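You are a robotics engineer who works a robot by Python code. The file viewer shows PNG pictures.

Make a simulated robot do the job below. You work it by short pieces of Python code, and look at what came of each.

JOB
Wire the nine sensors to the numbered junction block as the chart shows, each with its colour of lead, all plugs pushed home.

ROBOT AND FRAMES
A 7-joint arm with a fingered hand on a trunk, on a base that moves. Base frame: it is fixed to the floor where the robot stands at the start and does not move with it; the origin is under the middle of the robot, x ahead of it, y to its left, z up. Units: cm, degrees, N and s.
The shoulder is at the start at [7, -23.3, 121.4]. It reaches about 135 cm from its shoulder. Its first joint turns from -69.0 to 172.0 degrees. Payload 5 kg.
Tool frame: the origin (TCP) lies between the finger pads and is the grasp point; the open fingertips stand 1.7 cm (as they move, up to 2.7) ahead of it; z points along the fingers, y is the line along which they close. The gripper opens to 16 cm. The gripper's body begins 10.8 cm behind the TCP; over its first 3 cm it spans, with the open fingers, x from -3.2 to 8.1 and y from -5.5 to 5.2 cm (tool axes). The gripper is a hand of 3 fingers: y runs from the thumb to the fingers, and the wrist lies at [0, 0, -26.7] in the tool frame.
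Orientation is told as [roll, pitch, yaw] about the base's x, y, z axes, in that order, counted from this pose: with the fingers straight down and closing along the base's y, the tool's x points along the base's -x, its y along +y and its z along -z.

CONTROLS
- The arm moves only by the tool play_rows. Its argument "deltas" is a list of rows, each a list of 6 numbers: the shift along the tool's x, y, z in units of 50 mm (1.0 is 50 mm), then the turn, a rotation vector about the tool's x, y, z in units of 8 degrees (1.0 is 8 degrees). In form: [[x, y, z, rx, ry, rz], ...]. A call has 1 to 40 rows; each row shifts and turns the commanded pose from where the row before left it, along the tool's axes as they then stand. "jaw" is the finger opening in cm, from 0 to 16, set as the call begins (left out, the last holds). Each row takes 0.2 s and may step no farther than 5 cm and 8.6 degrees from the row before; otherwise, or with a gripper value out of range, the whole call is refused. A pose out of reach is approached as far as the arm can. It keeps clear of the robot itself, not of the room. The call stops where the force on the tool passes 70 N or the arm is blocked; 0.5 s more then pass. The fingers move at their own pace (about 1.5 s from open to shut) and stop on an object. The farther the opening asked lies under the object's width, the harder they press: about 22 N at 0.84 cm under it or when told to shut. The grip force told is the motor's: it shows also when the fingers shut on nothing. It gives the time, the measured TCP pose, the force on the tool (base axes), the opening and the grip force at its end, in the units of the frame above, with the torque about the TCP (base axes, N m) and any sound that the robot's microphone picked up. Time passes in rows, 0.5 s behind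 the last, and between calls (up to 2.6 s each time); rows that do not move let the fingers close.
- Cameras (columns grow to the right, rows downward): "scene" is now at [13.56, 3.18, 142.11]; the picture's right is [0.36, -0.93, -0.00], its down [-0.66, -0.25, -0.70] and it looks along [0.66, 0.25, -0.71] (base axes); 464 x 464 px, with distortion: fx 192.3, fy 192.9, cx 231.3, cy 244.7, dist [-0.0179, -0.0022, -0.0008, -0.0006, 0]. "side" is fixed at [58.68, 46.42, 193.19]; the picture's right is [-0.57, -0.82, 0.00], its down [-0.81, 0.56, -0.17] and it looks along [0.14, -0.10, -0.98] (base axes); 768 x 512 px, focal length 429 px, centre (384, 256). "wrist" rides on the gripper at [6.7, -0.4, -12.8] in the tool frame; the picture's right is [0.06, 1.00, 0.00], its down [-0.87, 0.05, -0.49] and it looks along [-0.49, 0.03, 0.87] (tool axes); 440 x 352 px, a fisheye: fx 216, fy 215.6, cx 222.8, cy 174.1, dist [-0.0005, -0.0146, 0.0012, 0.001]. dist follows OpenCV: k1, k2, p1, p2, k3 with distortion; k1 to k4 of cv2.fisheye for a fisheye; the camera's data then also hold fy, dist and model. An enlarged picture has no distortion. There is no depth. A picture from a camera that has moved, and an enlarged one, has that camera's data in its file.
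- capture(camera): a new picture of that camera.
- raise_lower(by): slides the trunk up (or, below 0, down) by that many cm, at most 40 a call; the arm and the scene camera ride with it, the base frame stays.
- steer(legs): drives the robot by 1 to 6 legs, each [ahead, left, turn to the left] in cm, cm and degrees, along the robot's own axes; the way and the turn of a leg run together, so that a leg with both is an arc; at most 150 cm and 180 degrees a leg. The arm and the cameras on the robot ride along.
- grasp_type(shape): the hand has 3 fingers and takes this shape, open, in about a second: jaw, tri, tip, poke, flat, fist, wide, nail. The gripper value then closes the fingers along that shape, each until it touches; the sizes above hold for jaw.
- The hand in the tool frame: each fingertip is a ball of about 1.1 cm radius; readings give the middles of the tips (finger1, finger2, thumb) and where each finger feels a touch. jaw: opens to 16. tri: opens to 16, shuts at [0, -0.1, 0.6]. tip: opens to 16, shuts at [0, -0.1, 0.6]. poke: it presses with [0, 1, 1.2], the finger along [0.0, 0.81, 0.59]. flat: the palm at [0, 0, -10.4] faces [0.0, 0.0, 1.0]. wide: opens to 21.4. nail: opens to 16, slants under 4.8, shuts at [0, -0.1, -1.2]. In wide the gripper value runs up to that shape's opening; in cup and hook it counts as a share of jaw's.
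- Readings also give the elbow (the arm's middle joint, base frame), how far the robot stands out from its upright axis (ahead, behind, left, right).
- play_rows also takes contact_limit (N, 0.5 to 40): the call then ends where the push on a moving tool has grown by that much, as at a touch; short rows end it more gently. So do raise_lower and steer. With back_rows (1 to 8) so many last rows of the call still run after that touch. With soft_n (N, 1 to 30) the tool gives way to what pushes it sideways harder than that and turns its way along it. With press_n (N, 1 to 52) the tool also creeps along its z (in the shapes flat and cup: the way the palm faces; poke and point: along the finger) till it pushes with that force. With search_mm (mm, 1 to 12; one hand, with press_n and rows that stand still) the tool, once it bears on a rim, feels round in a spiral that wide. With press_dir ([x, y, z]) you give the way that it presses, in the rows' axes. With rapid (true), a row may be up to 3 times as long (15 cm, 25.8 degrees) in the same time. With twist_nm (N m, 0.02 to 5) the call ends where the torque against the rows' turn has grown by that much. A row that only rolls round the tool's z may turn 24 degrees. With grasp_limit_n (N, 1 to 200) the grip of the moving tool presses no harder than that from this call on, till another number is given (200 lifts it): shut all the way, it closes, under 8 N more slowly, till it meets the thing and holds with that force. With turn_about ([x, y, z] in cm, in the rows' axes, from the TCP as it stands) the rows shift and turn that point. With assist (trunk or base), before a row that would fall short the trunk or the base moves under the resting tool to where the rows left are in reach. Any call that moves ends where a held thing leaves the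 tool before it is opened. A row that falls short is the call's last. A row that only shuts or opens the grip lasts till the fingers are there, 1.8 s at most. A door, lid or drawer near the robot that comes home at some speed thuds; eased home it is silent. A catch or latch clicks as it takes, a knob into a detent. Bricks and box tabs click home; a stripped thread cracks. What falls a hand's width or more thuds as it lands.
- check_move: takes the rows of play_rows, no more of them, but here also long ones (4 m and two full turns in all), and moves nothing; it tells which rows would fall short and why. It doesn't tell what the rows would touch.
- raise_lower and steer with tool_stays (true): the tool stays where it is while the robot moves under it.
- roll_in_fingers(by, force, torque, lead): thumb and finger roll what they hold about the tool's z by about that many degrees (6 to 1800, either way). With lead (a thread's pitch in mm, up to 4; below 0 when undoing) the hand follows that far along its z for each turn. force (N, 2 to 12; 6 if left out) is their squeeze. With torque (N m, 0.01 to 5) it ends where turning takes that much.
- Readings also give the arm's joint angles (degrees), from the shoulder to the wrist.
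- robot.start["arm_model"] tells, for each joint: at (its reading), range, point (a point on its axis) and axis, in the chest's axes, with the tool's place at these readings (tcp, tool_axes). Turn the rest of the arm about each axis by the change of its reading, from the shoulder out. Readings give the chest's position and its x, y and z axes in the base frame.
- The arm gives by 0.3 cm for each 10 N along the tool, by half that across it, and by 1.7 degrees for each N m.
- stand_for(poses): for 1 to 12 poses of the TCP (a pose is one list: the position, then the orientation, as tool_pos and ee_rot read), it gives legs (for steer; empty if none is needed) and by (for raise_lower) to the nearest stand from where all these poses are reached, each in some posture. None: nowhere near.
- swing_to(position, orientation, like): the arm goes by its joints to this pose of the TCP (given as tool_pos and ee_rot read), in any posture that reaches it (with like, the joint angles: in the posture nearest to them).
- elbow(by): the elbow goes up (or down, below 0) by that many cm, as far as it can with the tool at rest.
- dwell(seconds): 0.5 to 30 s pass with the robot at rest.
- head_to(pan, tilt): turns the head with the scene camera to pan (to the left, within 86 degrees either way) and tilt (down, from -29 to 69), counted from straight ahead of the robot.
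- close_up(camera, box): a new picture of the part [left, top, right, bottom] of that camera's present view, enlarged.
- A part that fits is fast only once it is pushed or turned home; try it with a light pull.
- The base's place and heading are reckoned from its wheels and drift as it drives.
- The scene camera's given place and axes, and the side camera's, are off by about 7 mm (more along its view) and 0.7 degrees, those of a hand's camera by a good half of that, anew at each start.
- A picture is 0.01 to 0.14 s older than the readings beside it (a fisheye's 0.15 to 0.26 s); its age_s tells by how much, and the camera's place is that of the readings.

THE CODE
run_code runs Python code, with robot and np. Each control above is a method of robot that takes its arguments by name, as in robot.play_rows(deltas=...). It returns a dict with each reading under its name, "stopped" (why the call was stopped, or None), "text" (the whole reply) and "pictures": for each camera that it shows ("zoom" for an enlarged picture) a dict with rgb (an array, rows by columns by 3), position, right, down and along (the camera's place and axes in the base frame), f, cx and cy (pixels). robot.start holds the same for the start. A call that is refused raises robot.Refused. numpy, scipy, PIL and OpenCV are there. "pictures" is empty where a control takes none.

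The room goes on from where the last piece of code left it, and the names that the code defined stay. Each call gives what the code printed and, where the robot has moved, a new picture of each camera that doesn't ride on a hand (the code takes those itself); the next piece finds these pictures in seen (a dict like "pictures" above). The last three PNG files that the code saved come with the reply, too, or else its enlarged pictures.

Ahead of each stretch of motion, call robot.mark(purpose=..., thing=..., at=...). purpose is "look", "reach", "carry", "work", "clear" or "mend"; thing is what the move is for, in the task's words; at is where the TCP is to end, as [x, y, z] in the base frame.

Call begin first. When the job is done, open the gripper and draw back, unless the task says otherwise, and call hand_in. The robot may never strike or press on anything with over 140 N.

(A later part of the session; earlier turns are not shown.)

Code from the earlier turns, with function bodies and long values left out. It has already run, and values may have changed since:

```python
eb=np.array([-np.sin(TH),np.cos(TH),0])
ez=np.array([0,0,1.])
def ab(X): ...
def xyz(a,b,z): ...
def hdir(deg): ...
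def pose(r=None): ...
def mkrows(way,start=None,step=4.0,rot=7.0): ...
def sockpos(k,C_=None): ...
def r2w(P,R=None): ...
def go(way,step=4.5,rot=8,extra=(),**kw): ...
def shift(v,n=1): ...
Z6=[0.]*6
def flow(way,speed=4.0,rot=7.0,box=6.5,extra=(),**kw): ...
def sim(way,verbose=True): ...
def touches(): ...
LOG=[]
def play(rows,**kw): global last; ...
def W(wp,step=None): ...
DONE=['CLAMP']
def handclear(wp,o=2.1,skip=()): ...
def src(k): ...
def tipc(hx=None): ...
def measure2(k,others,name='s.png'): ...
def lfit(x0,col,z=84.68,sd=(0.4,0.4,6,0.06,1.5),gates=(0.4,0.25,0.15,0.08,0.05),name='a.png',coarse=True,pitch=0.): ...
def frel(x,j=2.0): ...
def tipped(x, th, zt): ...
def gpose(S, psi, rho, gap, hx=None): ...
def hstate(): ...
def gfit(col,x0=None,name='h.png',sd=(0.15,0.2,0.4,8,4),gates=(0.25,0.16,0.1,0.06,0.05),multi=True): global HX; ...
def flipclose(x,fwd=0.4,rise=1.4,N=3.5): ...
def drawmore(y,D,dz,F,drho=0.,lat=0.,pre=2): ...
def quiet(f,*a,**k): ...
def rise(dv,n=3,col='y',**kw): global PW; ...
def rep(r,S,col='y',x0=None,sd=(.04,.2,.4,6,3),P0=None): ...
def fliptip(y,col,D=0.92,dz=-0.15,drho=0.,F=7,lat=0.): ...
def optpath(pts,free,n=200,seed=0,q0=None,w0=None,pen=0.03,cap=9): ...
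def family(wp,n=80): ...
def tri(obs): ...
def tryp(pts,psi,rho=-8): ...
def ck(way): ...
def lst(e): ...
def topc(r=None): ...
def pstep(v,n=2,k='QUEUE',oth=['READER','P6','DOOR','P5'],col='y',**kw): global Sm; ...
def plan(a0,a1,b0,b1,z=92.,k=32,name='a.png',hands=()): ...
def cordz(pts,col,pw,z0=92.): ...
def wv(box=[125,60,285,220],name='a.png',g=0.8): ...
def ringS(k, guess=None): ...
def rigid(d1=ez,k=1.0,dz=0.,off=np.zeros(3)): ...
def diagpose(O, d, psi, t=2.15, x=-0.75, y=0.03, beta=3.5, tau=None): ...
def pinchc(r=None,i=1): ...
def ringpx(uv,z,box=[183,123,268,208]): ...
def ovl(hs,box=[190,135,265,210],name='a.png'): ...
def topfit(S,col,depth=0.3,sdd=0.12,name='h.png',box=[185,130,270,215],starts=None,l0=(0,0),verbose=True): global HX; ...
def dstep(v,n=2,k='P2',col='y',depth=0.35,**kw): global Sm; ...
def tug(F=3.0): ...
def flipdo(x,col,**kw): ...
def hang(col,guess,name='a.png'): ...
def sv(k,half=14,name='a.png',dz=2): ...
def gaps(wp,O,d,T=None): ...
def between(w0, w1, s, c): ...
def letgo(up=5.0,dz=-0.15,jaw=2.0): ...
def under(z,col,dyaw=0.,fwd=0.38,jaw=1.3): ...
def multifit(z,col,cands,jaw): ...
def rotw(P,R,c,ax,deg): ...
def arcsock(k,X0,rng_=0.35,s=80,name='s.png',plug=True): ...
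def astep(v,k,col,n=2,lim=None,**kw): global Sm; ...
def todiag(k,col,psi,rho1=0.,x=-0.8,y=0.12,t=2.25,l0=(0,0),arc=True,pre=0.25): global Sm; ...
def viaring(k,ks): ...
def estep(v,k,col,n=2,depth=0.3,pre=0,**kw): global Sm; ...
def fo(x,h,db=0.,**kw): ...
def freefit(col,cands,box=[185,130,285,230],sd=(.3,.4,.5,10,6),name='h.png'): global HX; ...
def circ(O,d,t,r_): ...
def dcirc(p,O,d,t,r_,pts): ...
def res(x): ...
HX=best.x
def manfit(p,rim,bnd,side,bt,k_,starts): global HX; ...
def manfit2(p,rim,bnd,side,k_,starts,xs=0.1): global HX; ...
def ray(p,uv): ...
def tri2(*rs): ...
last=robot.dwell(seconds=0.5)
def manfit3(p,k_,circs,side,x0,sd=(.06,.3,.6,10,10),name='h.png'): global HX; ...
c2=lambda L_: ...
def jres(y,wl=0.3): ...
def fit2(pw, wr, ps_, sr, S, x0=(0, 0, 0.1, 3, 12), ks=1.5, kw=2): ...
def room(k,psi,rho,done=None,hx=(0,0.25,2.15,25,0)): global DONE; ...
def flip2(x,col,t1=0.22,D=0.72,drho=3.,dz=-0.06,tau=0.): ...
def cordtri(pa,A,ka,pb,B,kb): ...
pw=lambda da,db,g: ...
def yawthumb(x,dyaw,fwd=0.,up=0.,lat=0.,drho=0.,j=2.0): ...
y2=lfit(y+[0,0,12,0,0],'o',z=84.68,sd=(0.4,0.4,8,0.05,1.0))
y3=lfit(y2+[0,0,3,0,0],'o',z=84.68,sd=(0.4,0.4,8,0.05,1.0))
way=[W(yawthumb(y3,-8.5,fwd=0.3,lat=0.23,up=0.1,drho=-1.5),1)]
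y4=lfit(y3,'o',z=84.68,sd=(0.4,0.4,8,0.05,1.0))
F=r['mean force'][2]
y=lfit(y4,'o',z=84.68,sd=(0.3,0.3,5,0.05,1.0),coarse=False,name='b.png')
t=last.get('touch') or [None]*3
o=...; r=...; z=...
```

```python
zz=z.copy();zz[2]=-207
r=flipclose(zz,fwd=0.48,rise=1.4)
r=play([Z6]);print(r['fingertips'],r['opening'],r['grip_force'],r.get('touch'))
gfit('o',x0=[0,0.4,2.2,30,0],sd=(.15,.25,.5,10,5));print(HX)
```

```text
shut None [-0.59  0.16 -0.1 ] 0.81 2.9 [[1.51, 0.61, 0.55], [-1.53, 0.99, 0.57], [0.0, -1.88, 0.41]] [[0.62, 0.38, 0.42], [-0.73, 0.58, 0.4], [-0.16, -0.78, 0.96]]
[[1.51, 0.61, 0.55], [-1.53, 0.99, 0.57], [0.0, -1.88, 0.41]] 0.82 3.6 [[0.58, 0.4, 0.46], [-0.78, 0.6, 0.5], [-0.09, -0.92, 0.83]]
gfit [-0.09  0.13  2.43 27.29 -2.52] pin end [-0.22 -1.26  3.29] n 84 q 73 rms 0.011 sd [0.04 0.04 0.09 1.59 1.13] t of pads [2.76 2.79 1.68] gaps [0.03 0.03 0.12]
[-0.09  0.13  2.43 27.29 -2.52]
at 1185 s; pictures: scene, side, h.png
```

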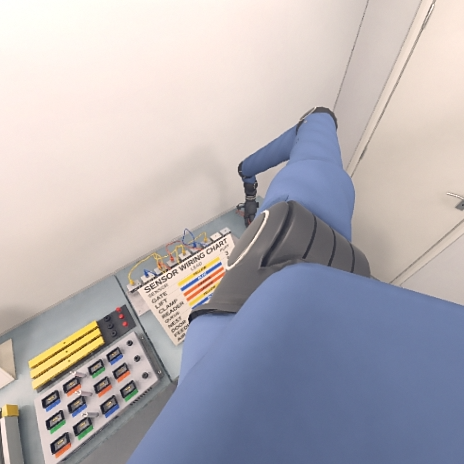

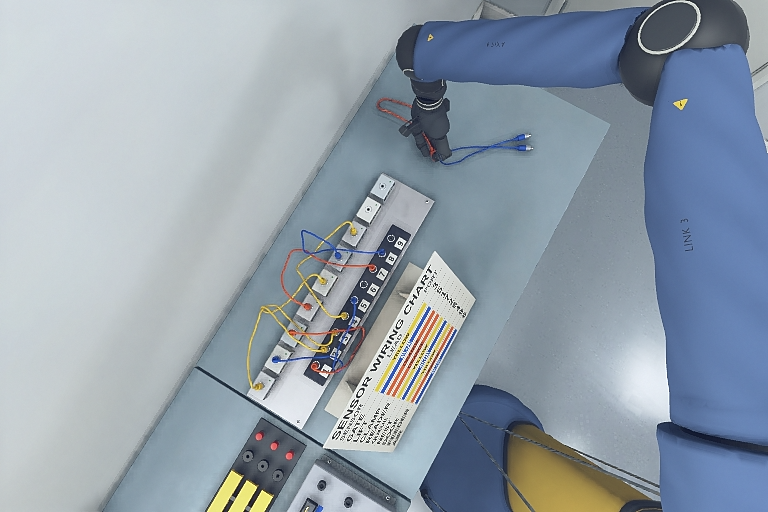

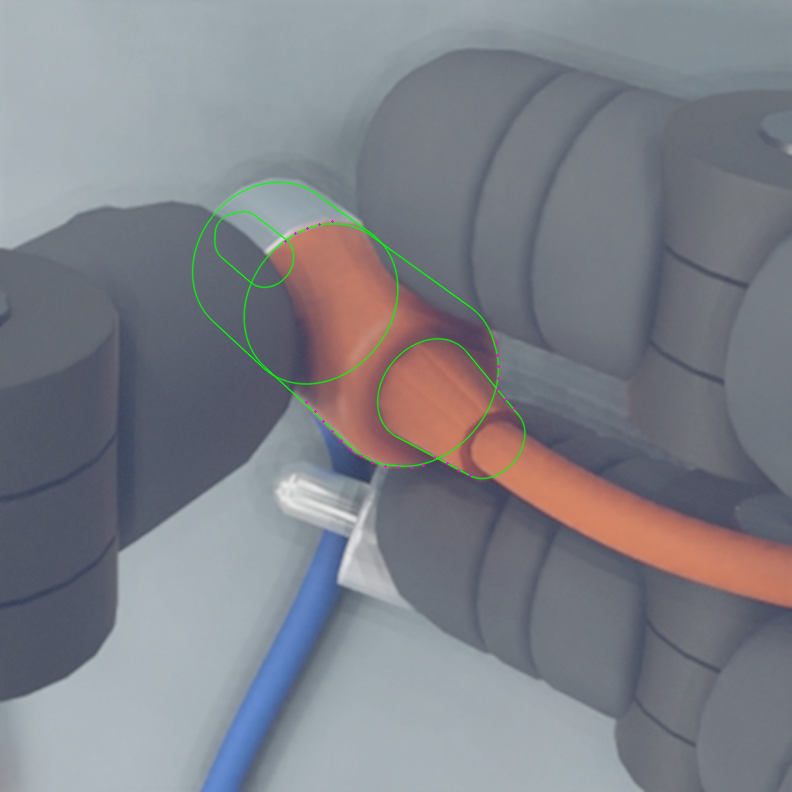

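```python
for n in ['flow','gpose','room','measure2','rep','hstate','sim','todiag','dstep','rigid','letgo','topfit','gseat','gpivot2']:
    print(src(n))
print(sockpos('FEEDER'),ab(sockpos('FEEDER')))
for psi in (-175,-185,-195,-205):
    for rho in (-27,-20): print(psi,rho,room('FEEDER',psi,rho,DONE))
```

```text
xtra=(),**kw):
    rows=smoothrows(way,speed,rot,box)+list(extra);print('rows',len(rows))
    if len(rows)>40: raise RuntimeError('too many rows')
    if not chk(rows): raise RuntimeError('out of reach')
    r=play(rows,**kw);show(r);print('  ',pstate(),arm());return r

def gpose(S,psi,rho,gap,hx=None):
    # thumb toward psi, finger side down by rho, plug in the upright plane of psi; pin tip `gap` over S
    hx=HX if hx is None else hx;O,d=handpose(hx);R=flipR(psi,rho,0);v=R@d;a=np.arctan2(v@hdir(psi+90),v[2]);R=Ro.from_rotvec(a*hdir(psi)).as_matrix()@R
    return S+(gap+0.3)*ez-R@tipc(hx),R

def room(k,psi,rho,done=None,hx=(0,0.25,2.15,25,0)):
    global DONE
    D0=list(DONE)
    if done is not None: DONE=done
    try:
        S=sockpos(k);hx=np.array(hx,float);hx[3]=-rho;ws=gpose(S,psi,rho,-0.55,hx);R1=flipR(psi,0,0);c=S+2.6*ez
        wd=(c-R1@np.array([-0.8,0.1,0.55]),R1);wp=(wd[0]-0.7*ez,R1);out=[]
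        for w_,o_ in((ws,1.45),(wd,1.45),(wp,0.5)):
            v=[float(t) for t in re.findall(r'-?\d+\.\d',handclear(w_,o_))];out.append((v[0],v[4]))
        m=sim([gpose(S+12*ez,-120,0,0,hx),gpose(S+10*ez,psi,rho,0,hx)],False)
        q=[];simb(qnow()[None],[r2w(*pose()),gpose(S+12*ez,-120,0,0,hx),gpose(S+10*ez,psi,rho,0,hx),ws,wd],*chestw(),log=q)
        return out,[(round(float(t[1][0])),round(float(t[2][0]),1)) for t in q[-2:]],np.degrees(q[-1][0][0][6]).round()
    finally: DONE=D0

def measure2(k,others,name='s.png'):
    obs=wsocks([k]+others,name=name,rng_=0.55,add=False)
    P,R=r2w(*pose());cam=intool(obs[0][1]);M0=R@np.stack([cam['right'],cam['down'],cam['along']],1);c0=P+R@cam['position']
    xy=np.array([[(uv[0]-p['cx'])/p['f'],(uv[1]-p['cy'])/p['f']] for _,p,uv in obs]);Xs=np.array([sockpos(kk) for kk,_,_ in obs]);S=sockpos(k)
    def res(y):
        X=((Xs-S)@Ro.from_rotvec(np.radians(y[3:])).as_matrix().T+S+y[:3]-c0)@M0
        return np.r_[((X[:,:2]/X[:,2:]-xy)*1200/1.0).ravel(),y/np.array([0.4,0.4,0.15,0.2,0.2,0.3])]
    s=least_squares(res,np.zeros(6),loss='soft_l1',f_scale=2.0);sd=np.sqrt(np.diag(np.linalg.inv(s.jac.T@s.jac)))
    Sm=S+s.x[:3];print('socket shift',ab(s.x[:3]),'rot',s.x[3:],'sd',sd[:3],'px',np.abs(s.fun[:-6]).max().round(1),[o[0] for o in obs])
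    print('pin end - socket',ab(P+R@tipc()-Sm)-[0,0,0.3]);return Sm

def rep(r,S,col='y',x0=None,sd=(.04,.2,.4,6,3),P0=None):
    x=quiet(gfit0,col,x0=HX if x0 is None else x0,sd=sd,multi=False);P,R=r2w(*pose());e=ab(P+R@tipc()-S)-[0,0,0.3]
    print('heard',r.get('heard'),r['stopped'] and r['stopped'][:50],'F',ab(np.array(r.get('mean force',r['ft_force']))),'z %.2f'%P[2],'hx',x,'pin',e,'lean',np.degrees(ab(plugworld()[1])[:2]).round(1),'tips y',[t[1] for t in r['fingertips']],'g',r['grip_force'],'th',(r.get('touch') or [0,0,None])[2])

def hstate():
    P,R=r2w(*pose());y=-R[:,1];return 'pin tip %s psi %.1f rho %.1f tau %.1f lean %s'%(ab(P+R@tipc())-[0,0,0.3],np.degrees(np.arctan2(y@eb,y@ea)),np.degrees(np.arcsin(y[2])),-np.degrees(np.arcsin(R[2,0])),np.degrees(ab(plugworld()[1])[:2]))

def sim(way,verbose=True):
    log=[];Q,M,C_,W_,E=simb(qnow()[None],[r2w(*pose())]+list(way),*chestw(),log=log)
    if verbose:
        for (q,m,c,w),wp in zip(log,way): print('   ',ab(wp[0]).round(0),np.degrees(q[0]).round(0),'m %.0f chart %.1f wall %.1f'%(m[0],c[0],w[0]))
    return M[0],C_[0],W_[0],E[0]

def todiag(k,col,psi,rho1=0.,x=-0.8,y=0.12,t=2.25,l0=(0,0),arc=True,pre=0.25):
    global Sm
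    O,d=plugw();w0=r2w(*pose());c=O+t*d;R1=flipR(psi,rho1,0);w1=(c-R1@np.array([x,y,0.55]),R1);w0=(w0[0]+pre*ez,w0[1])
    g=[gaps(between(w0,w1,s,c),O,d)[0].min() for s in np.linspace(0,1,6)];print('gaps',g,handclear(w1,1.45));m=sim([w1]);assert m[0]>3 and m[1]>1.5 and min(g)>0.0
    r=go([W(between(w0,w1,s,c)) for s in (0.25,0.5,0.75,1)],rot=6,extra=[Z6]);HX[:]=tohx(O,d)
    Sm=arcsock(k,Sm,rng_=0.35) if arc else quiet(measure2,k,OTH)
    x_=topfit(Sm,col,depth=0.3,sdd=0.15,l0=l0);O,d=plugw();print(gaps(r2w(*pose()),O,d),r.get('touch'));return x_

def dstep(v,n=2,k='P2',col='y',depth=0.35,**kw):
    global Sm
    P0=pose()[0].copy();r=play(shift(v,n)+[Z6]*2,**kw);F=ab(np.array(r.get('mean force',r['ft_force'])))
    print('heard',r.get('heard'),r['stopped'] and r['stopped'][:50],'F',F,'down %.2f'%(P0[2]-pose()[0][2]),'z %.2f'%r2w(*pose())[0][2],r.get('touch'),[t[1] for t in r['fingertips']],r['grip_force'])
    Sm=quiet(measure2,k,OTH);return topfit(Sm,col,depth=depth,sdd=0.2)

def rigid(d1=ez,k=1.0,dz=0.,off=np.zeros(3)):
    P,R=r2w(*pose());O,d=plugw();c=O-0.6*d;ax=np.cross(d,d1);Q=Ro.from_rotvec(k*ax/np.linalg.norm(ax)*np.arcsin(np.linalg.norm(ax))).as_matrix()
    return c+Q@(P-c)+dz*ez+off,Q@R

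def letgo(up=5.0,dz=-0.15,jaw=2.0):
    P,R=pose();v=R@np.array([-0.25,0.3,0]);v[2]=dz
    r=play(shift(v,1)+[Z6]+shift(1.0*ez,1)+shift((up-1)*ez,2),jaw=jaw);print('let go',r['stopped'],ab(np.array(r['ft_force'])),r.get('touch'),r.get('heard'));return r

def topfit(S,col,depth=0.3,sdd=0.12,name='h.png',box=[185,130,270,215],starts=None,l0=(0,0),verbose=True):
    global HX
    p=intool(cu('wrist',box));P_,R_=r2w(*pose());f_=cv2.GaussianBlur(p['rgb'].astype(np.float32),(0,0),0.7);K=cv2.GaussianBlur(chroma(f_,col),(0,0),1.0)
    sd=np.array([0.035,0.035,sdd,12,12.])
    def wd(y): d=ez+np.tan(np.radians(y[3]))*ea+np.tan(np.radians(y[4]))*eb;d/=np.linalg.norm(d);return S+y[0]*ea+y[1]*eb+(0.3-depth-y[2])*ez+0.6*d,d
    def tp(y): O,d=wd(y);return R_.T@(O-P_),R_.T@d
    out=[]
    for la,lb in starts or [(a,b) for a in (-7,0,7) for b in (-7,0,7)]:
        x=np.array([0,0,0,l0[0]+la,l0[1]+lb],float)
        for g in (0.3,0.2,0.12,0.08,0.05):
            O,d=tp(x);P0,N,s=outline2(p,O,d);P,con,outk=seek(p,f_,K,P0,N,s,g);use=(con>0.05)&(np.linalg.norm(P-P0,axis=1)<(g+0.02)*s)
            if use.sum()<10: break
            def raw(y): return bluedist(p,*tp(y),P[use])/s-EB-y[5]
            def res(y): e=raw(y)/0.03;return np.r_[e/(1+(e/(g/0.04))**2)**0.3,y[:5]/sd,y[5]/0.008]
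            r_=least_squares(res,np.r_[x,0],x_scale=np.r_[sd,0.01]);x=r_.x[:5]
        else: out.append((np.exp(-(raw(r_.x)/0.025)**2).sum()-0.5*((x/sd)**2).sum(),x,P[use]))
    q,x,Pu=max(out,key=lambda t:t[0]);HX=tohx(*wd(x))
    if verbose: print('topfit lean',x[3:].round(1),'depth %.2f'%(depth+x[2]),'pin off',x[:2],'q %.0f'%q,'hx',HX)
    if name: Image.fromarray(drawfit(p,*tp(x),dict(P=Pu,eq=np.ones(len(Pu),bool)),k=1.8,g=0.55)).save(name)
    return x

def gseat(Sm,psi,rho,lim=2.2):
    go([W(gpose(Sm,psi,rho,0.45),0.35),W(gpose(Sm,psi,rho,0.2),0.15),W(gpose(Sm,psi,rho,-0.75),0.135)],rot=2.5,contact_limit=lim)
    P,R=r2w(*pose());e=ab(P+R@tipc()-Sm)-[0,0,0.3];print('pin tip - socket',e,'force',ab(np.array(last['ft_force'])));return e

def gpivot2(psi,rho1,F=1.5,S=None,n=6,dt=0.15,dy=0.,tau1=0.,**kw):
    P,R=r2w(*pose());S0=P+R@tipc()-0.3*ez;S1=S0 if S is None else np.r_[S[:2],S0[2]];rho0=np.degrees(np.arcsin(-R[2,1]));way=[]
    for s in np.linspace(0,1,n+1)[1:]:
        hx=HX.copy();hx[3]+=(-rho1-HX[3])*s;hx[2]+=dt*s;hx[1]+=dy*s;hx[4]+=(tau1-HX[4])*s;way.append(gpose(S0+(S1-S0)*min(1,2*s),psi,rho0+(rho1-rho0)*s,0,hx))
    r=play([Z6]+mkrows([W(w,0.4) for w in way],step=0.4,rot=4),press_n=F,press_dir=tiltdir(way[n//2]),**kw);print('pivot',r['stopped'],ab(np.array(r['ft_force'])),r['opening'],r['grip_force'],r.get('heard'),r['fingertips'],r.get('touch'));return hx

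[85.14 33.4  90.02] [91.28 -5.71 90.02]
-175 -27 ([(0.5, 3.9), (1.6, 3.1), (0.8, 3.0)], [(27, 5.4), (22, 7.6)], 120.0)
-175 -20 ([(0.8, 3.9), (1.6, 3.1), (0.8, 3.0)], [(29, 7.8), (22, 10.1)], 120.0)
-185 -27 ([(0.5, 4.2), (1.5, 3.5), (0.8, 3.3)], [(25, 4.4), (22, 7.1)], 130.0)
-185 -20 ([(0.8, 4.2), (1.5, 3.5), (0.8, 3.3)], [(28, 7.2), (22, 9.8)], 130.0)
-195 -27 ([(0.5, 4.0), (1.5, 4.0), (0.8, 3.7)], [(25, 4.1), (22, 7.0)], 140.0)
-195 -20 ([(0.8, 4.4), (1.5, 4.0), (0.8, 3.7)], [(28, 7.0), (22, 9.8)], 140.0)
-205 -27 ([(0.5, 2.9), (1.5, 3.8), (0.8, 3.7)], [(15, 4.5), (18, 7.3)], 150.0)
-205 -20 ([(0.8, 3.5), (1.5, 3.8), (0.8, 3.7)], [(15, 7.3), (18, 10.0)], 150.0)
at 1185 s; pictures: none, as the robot has not moved
```

```python
k='FEEDER';col='o';OTH=['AIR','P9','P6'];S=sockpos(k);psi=-195;rho=-25
way=[gpose(xyz(85,-26.5,88.3),-205,9,0),gpose(xyz(89,-21,92),-202,-4,0),gpose(xyz(91.8,-13,93.2),-198,-16,0),gpose(S+1.0*ez-1.2*eb,psi,rho,1.6),gpose(S,psi,rho,1.6)]
print(hstate());print(sim(way))
for w in way: print(handclear(w,0.8))
```

```text
pin tip [ 83.28 -27.5   84.48] psi 153.0 rho 13.7 tau 0.1 lean [ 34.63 -14.72]
    [ 87. -27.  92.] [ 28.  97. -72.  79. -53.  22. 129.] m 31 chart 27.7 wall 15.3
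    [ 90. -21.  96.] [ 30. 102. -71.  94. -45.   7. 137.] m 35 chart 21.6 wall 17.1
    [ 92. -13.  97.] [ 32. 103. -71. 106. -38. -11. 141.] m 31 chart 14.1 wall 17.4
    [91. -7. 96.] [ 31. 102. -73. 115. -30. -25. 140.] m 29 chart 7.0 wall 18.9
    [91. -6. 95.] [ 31. 101. -73. 115. -30. -27. 141.] m 29 chart 6.2 wall 20.3
(28.6734373002021, 6.2216933610653875, 15.290711741803307, 0.01441233641460163)
sens 9.9 block 19.8 wall 17.0 table 5.8 plug 23.8 DOOR
sens 6.2 block 16.0 wall 14.7 table 10.2 plug 19.6 DOOR
sens 5.0 block 11.5 wall 13.7 table 11.8 plug 12.2 DOOR
sens 4.2 block 8.5 wall 15.7 table 11.3 plug 6.1 DOOR
sens 3.2 block 7.6 wall 15.7 table 10.3 plug 4.9 DOOR
at 1185 s; pictures: none, as the robot has not moved
```

```python
robot.mark(purpose='carry',thing='orange lead to the FEEDER sensor',at=[float(v) for v in gpose(S,psi,rho,-0.5)[0]])
r=flow(way,speed=2.2,rot=5,box=3,extra=[Z6],jaw=0,grasp_limit_n=3.8)
print(r['fingertips'],r.get('touch'))
gfit('o',x0=HX,sd=(.1,.25,.4,8,4));Sm=measure2(k,OTH);print(hstate())
```

```text
rows 18
t 1188.7 stopped: None
  tool_pos [84.96, 33.51, 95.49] | ee_rot [24.8, 2.7, -80.0] | ft_force [0.2, 0.6, 0.1] | torque [-0.01, -0.02, -0.01] | opening 0.81 | grip_force 3.7 | fingertips [[1.51, 0.61, 0.55], [-1.53, 0.99, 0.57], [0.0, -1.88, 0.41]] | joint angles [30.2, 100.7, -72.0, 116.0, -31.0, -27.2, 141.5] | elbow [60.92, -1.24, 157.58]
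  * touch [[0.66, 0.43, 0.35], [-0.72, 0.57, 0.42], [-0.08, -0.87, 0.92]]
  * joints allow a turn about the tool's z of [30.0, -310.0]
   pinch ab [91.3  -5.07 94.93] psi 48.2 tilt 13.9 roll 18.6 elbow ab [ 55. -26. 158.] chart 5.9 wall 20.4
[[1.51, 0.61, 0.55], [-1.53, 0.99, 0.57], [0.0, -1.88, 0.41]] [[0.66, 0.43, 0.35], [-0.72, 0.57, 0.42], [-0.08, -0.87, 0.92]]
gfit [-0.08  0.13  2.43 26.62 -4.09] pin end [-0.3  -1.23  3.3 ] n 84 q 77 rms 0.009 sd [0.03 0.04 0.09 1.54 1.03] t of pads [2.8  2.74 1.71] gaps [0.01 0.05 0.12]
   FEEDER off [0.6  0.44] q 0.10
   AIR off [-0.14  0.1 ] q 0.50
   P9 off [-0.09  0.06] q 0.77
   P6 off [-0.07  0.03] q 0.79
socket shift [ 0.   -0.02 -0.  ] rot [0.07 0.08 0.11] sd [0.01 0.02 0.02] px 0.3 ['AIR', 'P9', 'P6']
pin end - socket [0.3  1.19 1.65]
pin tip [91.58 -4.55 91.67] psi 163.9 rho -24.8 tau -2.7 lean [2.11 0.88]
at 1189 s; pictures: scene, side, h.png, s.png
```

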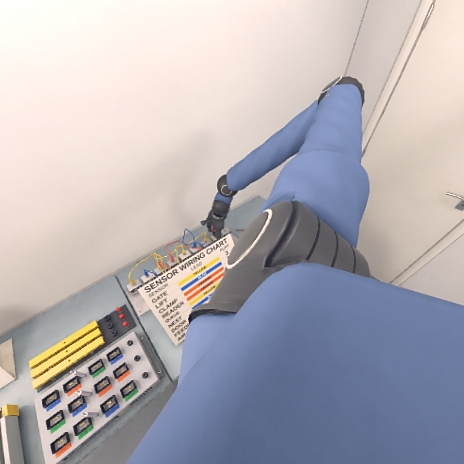

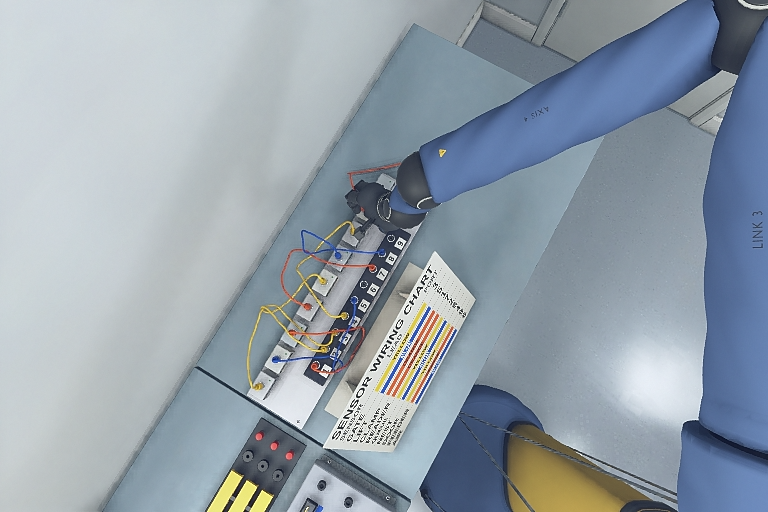

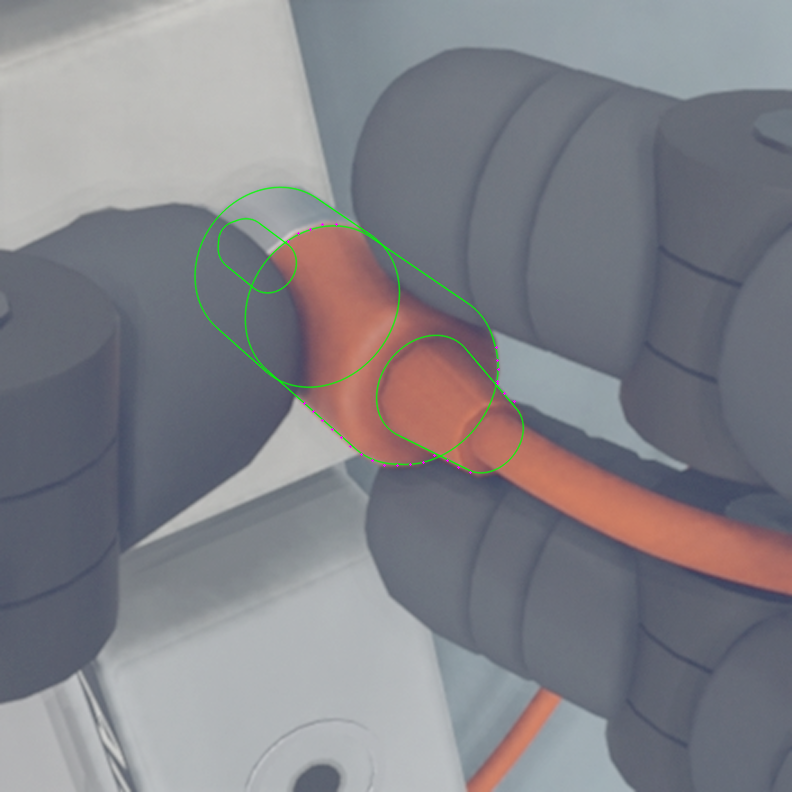

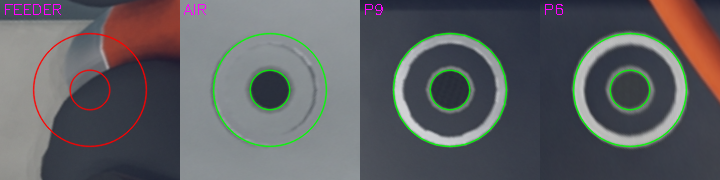

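```python
rho=-26
r=go([W(gpose(Sm,psi,rho,0.9),0.7),W(gpose(Sm,psi,rho,0.35),0.3)],rot=3,extra=[Z6],jaw=0,grasp_limit_n=4.2)
quiet(gfit0,col,x0=HX,sd=(.04,.2,.4,6,3),multi=False);Sm=measure2(k,OTH);rep(r,Sm,col)
```

```text
t 1190.3 stopped: None
  tool_pos [85.1, 32.06, 94.14] | ee_rot [25.8, 4.0, -80.1] | ft_force [0.1, 0.6, -0.4] | torque [-0.02, -0.01, 0.0] | opening 0.74 | grip_force 4.7 | fingertips [[1.52, 0.63, 0.6], [-1.53, 0.88, 0.63], [0.0, -1.88, 0.41]] | joint angles [29.0, 101.3, -74.7, 115.0, -24.6, -26.4, 139.2] | elbow [60.62, -1.53, 157.97]
  * touch [[0.54, 0.35, 0.37], [-0.79, 0.64, 0.42], [-0.15, -0.94, 0.9]]
  * joints allow a turn about the tool's z of [30.0, -310.0]
   pinch ab [90.83 -6.43 93.57] psi 47.5 tilt 15.7 roll 18.9 elbow ab [ 55. -26. 158.] chart 5.1 wall 20.9
   FEEDER off [-0.13  0.11] q 0.20
   AIR off [-0.13  0.17] q 0.51
   P9 off [-0.05  0.04] q 0.74
socket shift [-0.15 -0.09 -0.24] rot [0.03 0.01 0.03] sd [0.02 0.02 0.04] px 0.2 ['AIR', 'P9']
pin end - socket [ 0.07 -0.12  0.52]
heard None None F [ 0.34  0.5  -0.4 ] z 94.14 hx [-0.08  0.13  2.45 25.88 -5.06] pin [ 0.08 -0.12  0.52] lean [0.4 1. ] tips y [0.63, 0.88, -1.88] g 4.7 th [-0.15, -0.94, 0.9]
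at 1190 s; pictures: scene, side, s.png, h.png
```

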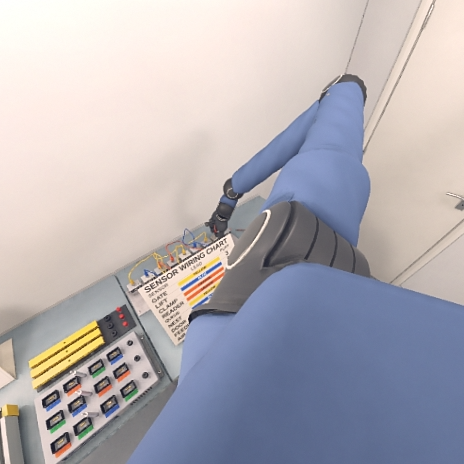

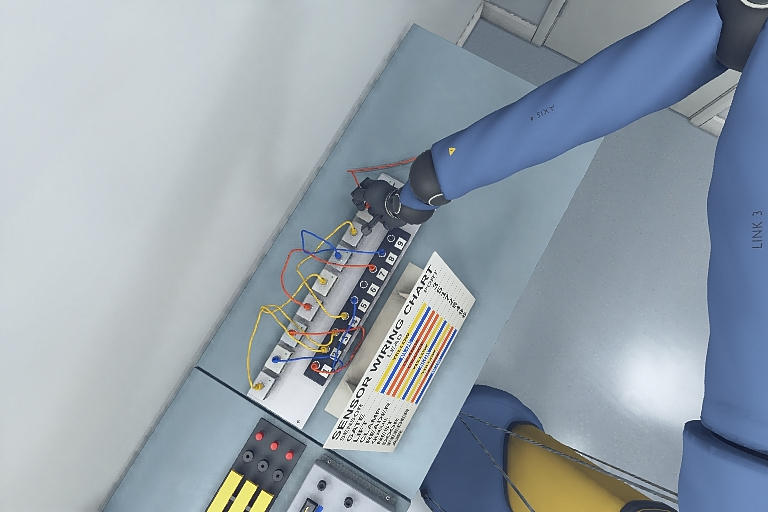

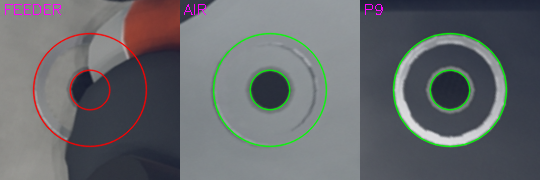

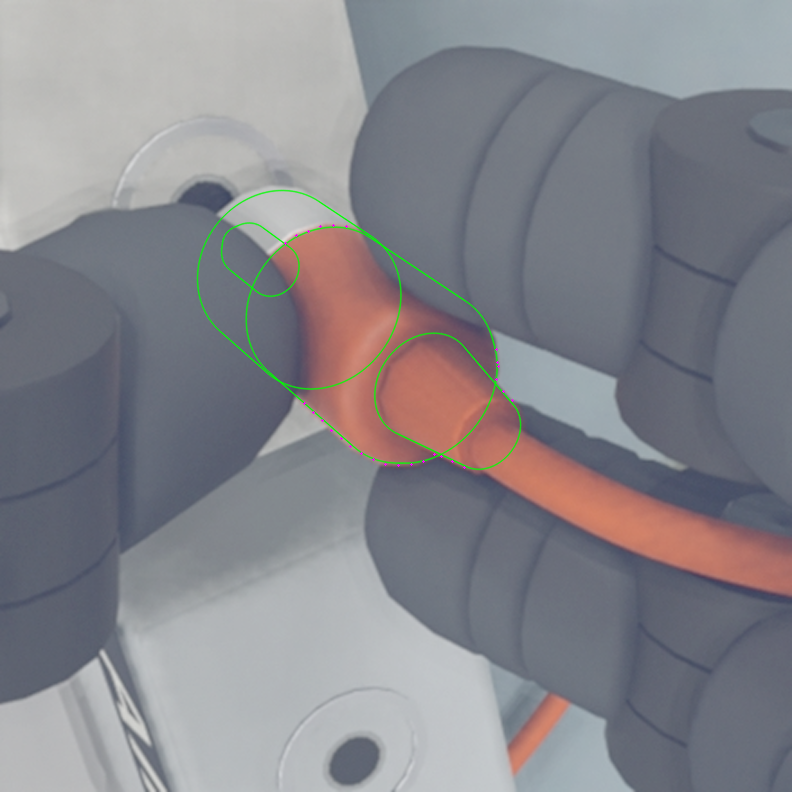

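```python
r=play(mkrows([W(gpose(Sm,psi,rho,0.12),0.2),W(gpose(Sm,psi,rho,-0.3),0.14)],rot=3)+[Z6,Z6])
Sm=quiet(measure2,k,OTH);rep(r,Sm,col)
```

```text
heard None None F [-1.1   0.32  3.49] z 93.57 hx [-0.08  0.21  2.33 24.48 -4.47] pin [ 0.02 -0.06 -0.19] lean [-1.9  0.1] tips y [0.64, 0.88, -1.72] g 4.5 th [0.0, -0.84, 0.83]
at 1192 s; pictures: scene, side, s.png, h.png
```

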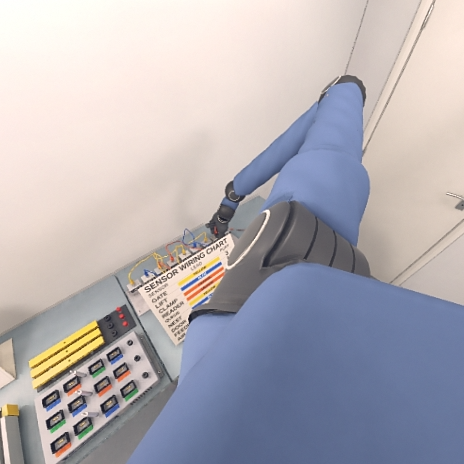

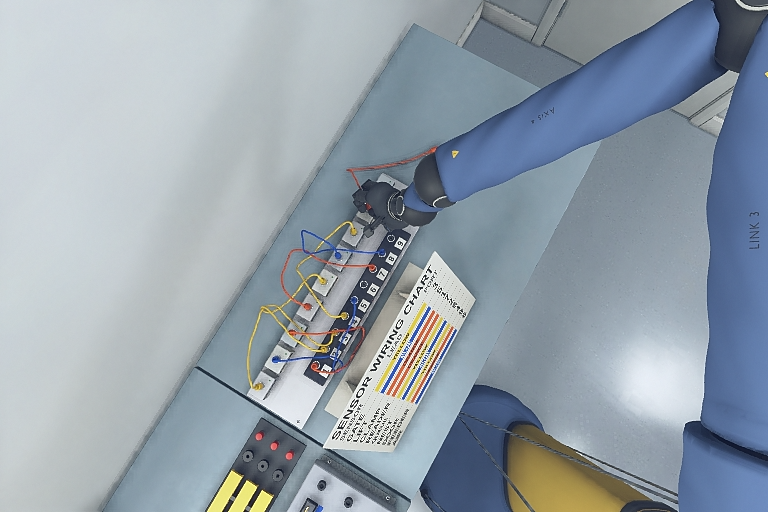

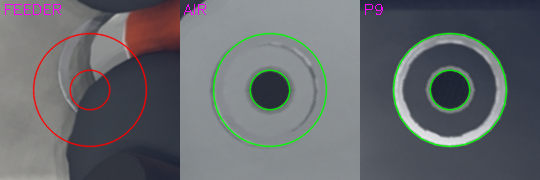

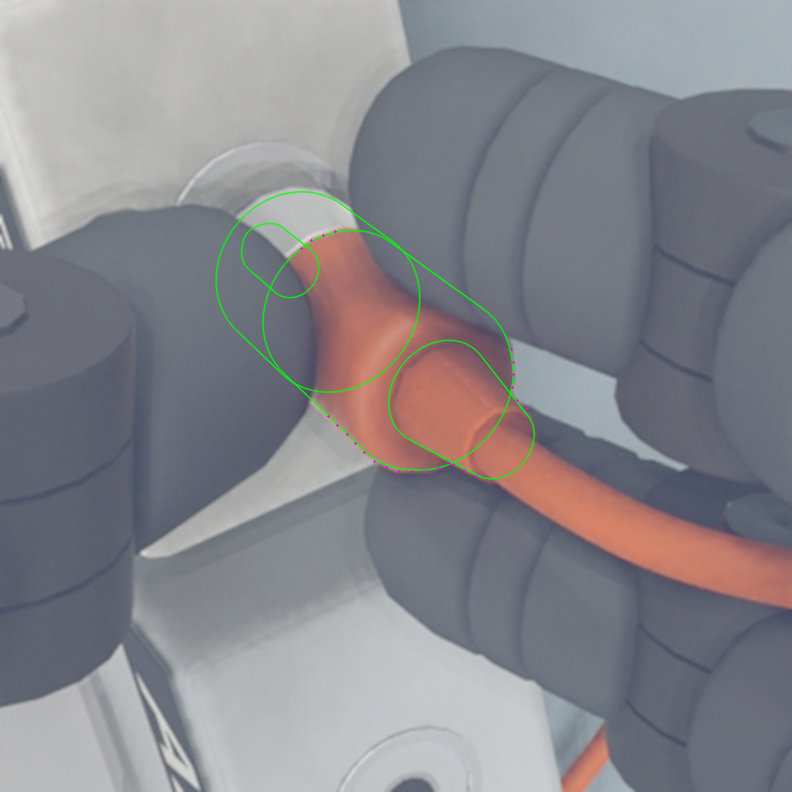

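```python
robot.mark(purpose='work',thing='press the orange plug into FEEDER',at=[float(v) for v in pose()[0]-0.5*ez])
r=play([Z6]+shift(-0.34*ez+0.06*hdir(psi),3)+[Z6,Z6],jaw=0,grasp_limit_n=5.8)
Sm=quiet(measure2,k,OTH);rep(r,Sm,col)
```

```text
heard None None F [-0.85  0.45  4.47] z 93.24 hx [-0.08  0.35  2.13 24.95 -3.75] pin [ 0.05 -0.09 -0.22] lean [-1.6 -0.8] tips y [0.64, 0.88, -1.64] g 4.9 th [-0.07, -0.71, 0.83]
at 1194 s; pictures: scene, side, s.png, h.png
```

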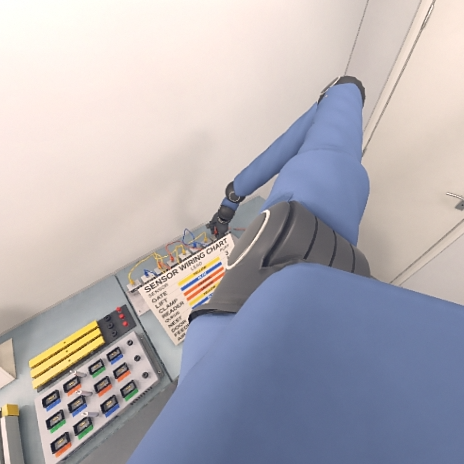

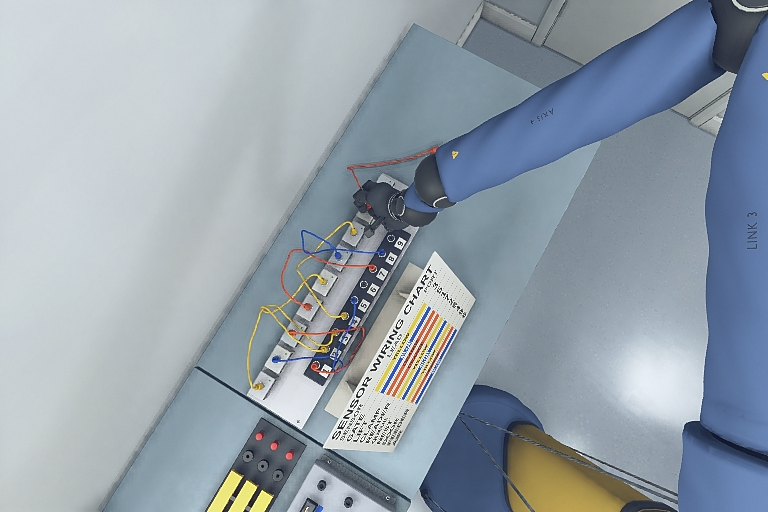

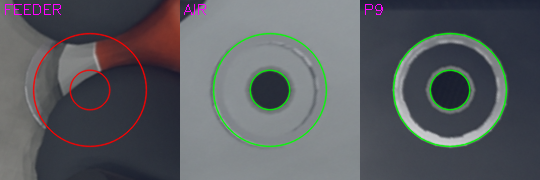

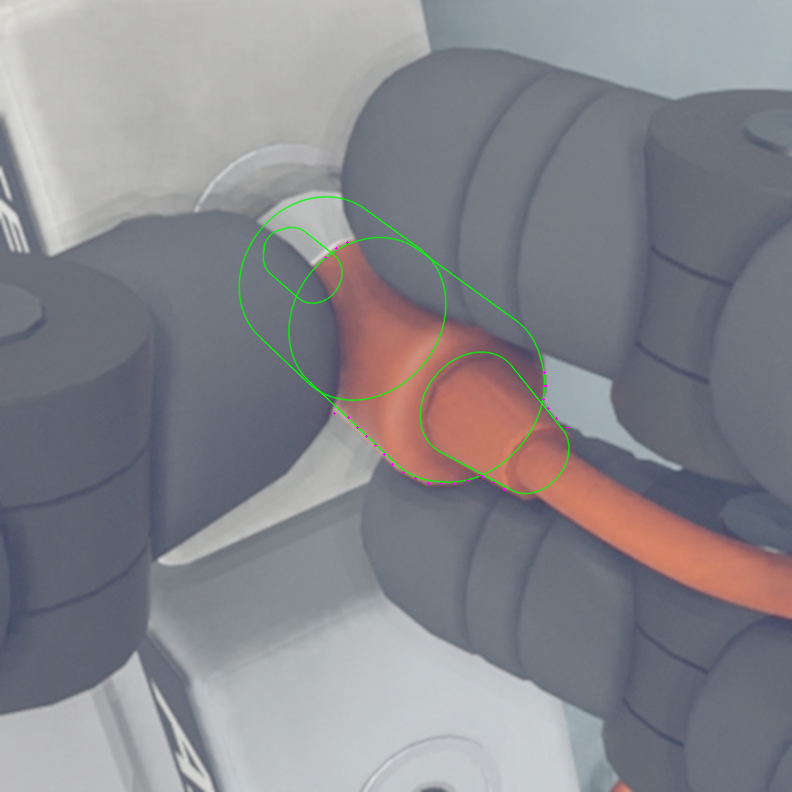

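```python
r=play(shift(-0.2*ez+0.05*hdir(psi)+0.05*eb,2)+[Z6,Z6],jaw=0,grasp_limit_n=6.2)
Sm=quiet(measure2,k,OTH);rep(r,Sm,col)
```

```text
heard None None F [-1.63  0.17  3.19] z 92.80 hx [-0.08  0.44  1.87 26.09 -4.82] pin [ 0.06 -0.13 -0.29] lean [-0.2 -0. ] tips y [0.64, 0.77, -1.59] g 4.9 th [-0.13, -0.62, 0.82]
at 1195 s; pictures: scene, side, s.png, h.png
```

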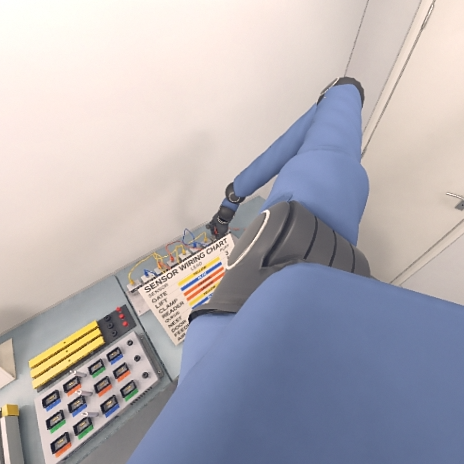

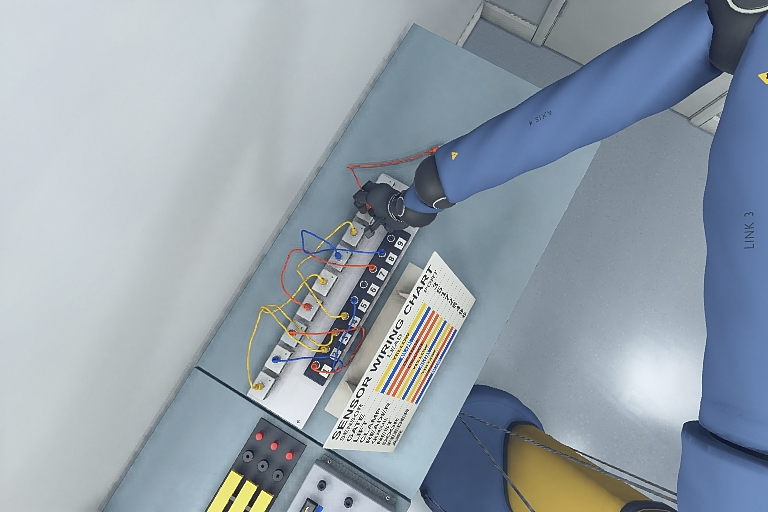

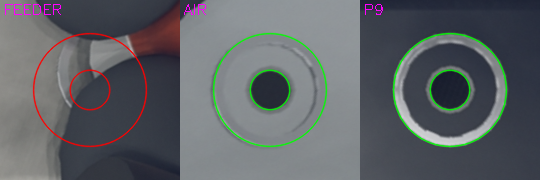

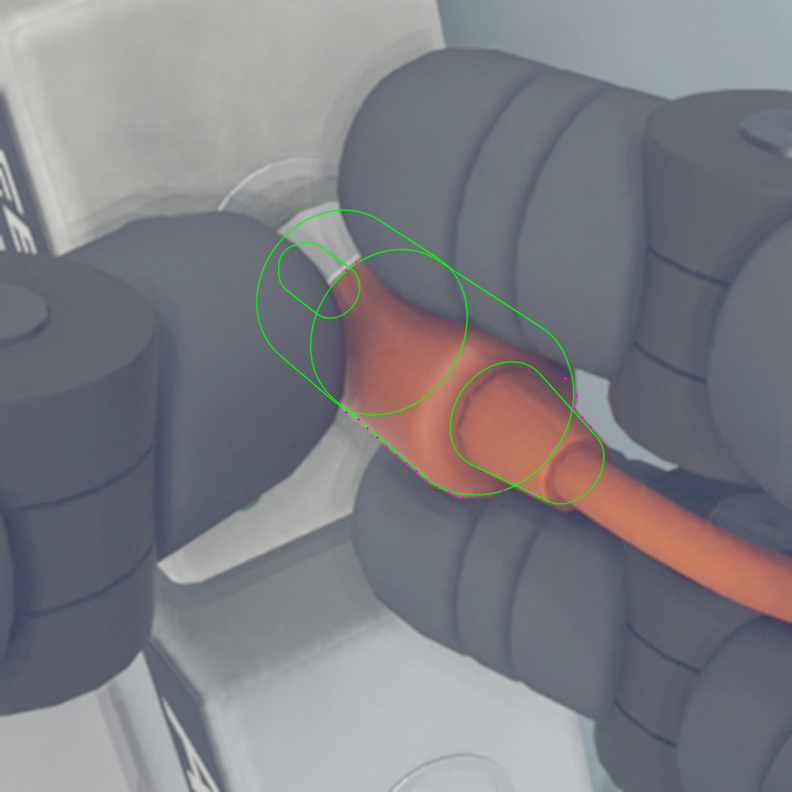

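```python
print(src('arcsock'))
S2=arcsock(k,Sm,rng_=0.35);print(ab(S2-Sm))
P,R=r2w(*pose());print(ab(P+R@tipc()-S2)-[0,0,0.3]);touches()
for e in LOG[-4:]: print(e['time'],e.get('mean force'),e['tool_pos'],e.get('torque'))
```

```text
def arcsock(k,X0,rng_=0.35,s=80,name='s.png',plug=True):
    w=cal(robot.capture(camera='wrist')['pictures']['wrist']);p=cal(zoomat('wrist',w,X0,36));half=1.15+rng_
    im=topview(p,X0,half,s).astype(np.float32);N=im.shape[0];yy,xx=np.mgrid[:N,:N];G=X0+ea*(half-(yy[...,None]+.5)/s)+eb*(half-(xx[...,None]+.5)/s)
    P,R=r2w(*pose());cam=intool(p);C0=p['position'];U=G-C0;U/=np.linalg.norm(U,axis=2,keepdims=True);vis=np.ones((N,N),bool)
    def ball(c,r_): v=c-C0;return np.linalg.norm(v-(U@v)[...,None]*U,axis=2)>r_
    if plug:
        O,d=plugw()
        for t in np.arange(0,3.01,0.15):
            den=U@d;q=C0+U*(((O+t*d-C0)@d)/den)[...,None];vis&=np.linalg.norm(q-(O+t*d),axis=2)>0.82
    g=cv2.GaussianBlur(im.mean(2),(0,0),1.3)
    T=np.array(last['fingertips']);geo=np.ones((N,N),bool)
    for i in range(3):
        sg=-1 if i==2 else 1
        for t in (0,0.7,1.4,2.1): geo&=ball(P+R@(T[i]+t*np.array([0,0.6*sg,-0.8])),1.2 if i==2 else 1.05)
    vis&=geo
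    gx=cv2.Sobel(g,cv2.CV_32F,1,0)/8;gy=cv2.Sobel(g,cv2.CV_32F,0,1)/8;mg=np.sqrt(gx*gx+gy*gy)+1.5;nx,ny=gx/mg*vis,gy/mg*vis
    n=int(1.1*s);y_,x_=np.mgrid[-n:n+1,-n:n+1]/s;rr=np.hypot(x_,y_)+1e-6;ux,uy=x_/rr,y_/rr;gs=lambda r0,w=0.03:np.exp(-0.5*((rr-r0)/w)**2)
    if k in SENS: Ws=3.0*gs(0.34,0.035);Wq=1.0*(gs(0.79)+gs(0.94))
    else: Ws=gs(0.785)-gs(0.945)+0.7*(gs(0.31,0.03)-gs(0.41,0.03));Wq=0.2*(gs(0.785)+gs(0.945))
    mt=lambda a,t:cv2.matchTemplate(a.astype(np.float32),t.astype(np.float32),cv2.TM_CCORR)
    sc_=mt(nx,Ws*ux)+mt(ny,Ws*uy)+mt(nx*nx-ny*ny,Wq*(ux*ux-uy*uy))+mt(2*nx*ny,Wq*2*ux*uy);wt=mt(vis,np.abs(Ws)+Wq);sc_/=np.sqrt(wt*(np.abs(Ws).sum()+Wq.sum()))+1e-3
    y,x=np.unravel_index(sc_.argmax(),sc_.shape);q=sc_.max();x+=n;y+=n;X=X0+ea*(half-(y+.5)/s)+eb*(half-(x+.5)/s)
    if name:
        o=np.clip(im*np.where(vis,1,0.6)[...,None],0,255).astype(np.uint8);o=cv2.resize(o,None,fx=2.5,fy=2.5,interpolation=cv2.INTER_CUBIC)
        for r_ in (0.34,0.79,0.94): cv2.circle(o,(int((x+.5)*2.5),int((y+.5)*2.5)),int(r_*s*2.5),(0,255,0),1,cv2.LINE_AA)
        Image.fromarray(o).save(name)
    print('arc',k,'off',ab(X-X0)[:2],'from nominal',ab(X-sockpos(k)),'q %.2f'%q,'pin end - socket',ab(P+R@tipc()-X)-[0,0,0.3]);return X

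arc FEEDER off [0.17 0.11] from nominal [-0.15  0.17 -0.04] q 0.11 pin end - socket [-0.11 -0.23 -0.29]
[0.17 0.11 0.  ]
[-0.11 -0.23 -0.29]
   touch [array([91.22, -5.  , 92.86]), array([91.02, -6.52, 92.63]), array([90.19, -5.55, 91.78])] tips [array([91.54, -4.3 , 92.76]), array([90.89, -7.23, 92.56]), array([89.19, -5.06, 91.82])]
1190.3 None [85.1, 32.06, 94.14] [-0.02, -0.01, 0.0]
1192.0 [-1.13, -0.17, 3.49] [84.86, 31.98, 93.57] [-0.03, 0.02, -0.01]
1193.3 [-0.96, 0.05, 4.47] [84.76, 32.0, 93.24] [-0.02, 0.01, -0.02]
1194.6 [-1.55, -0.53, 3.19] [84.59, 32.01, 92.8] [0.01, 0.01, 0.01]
at 1195 s; pictures: s.png
```

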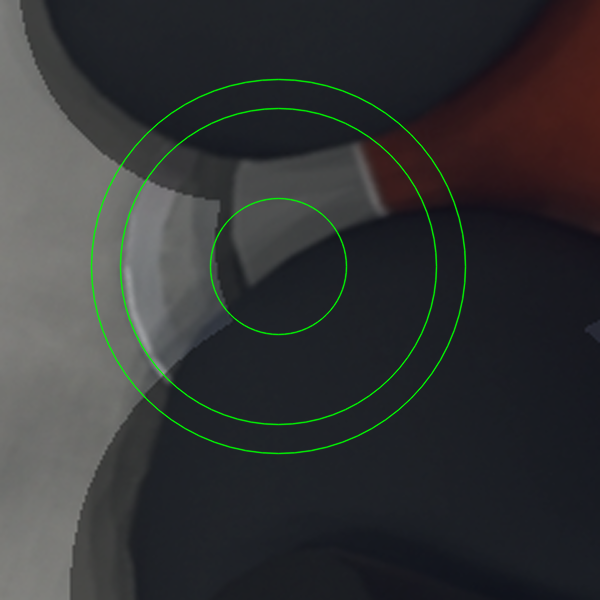

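```python
for e in LOG:
    if 930<e['time']<1146 and 'fingertips' in e and e.get('mean force') is not None and abs(e['ee_rot'][0])+abs(e['ee_rot'][1])>12:
        print(e['time'],ab(np.array(e['mean force'])).round(1),e['tool_pos'][2],np.array(e['fingertips'])[:,:2].ravel(),e['opening'],e['grip_force'],e.get('heard'))
print(last['fingertips'])
```

```text
954.5 [-1.3 -0.1  3.8] 92.98 [ 1.41  0.61 -1.49  0.3   0.02 -1.68] 0.14 2.8 None
955.5 [0.1 0.  4.7] 92.94 [ 1.41  0.61 -1.49  0.3   0.02 -1.68] 0.12 2.7 None
956.5 [-0.3  0.1  4.4] 92.35 [ 1.41  0.61 -1.52  0.21  0.01 -1.58] 0.12 2.7 None
991.1 [-0.2 -0.1  0. ] 92.28 [ 1.49  0.45 -1.45  0.36  0.05 -2.03] 0.47 3.6 None
997.2 [-0.1  0.2  1.3] 90.57 [ 1.47  0.46 -1.47  0.29  0.01 -1.76] 0.25 3.7 None
998.4 [ 0.4 -0.  -0.5] 90.11 [ 1.53  2.02 -1.53  2.05  0.04 -1.85] 1.57 0.1 None
1000.7 [ 0.5  0.  -0.2] 90.57 [ 1.43  0.79 -1.48  0.93 -0.01 -1.38] 0.3 4.0 None
1007.8 [-0.2 -3.5 11.9] 86.78 [ 1.48  4.92 -1.49  4.76 -0.05 -4.66] 7.28 0.1 None
1009.0 [-0.4 -1.6  7.7] 87.1 [ 1.44  4.89 -1.46  4.92 -0.05 -4.66] 7.34 0.1 None
1044.1 [-0.1 -0.2  4.3] 90.76 [ 1.5   1.5  -1.49  1.2   0.   -1.27] 0.69 3.5 None
1045.7 [-0.1  0.1  0.1] 90.75 [ 1.53  1.94 -1.5   1.97 -0.05 -1.91] 1.56 0.1 None
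1048.1 [0.3 0.3 2.1] 90.9 [ 1.55  0.86 -1.49  0.86  0.01 -1.46] 0.01 3.1 None
1049.2 [-0.1 -0.9  4.2] 90.78 [ 1.55  0.86 -1.44  0.97 -0.05 -1.41] 0.01 3.7 None
1050.3 [-0.2 -2.3  7.4] 90.53 [ 1.55  0.86 -1.44  0.97  0.02 -1.27] 0.01 4.6 None
1051.2 [ 0.1 -1.3  7.2] 90.59 [ 1.55  0.86 -1.44  0.97  0.02 -1.27] 0.01 4.3 None
1052.1 [-0.2 -2.1  7.4] 90.18 [ 1.47  0.61 -1.49  0.93  0.03 -1.09] 0.01 3.4 None
1053.2 [ 0.7 -0.3  2. ] 89.86 [ 1.46  2.08 -1.52  2.04  0.06 -1.7 ] 1.78 0.1 None
1087.7 [ 0.8 -0.9  3.3] 90.34 [ 1.51  0.8  -1.54  0.56  0.08 -1.78] 0.68 5.4 None
1088.8 [ 1.5 -0.9  4.9] 90.15 [ 1.51  0.8  -1.54  0.56 -0.08 -1.79] 0.68 5.3 None
1089.9 [ 1.  -0.4  4.2] 89.86 [ 1.5   0.62 -1.53  0.45 -0.01 -1.53] 0.68 6.5 None
1091.7 [ 0.1 -0.   1.2] 89.9 [ 1.49  1.85 -1.5   1.77  0.   -1.88] 1.49 0.0 None
1134.5 [-0.7 -0.3  3.5] 93.28 [ 1.47  1.12 -1.48  1.1   0.05 -1.28] 0.53 4.0 None
1135.6 [-1.3 -0.4  6.2] 93.01 [ 1.47  1.12 -1.48  1.1   0.02 -1.17] 0.53 5.7 None
1136.5 [-0.9 -0.4  5.4] 92.76 [ 1.53  1.01 -1.59  1.01  0.02 -1.17] 0.49 6.0 None
1137.6 [-0.1  0.2  0.8] 92.49 [ 1.45  1.82 -1.45  1.98  0.02 -2.02] 1.66 0.0 None
[[1.5, 0.64, 0.5], [-1.5, 0.77, 0.51], [0.09, -1.59, 0.32]]
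at 1195 s; pictures: none, as the robot has not moved
```

```python
r=play([Z6]+shift(-0.12*ez+0.07*hdir(psi),1)+[Z6,Z6],jaw=0,grasp_limit_n=7.2)
Sm=quiet(measure2,k,OTH);rep(r,Sm,col);print(r['fingertips'])
```

```text
heard None None F [-0.6  -0.18  3.03] z 92.76 hx [-0.08  0.46  1.81 25.63 -5.29] pin [ 0.04 -0.1  -0.28] lean [-0.5  0.6] tips y [0.64, 0.77, -1.59] g 5.2 th [-0.12, -0.59, 0.79]
[[1.5, 0.64, 0.5], [-1.5, 0.77, 0.51], [0.09, -1.59, 0.32]]
at 1196 s; pictures: scene, side, s.png, h.png
```

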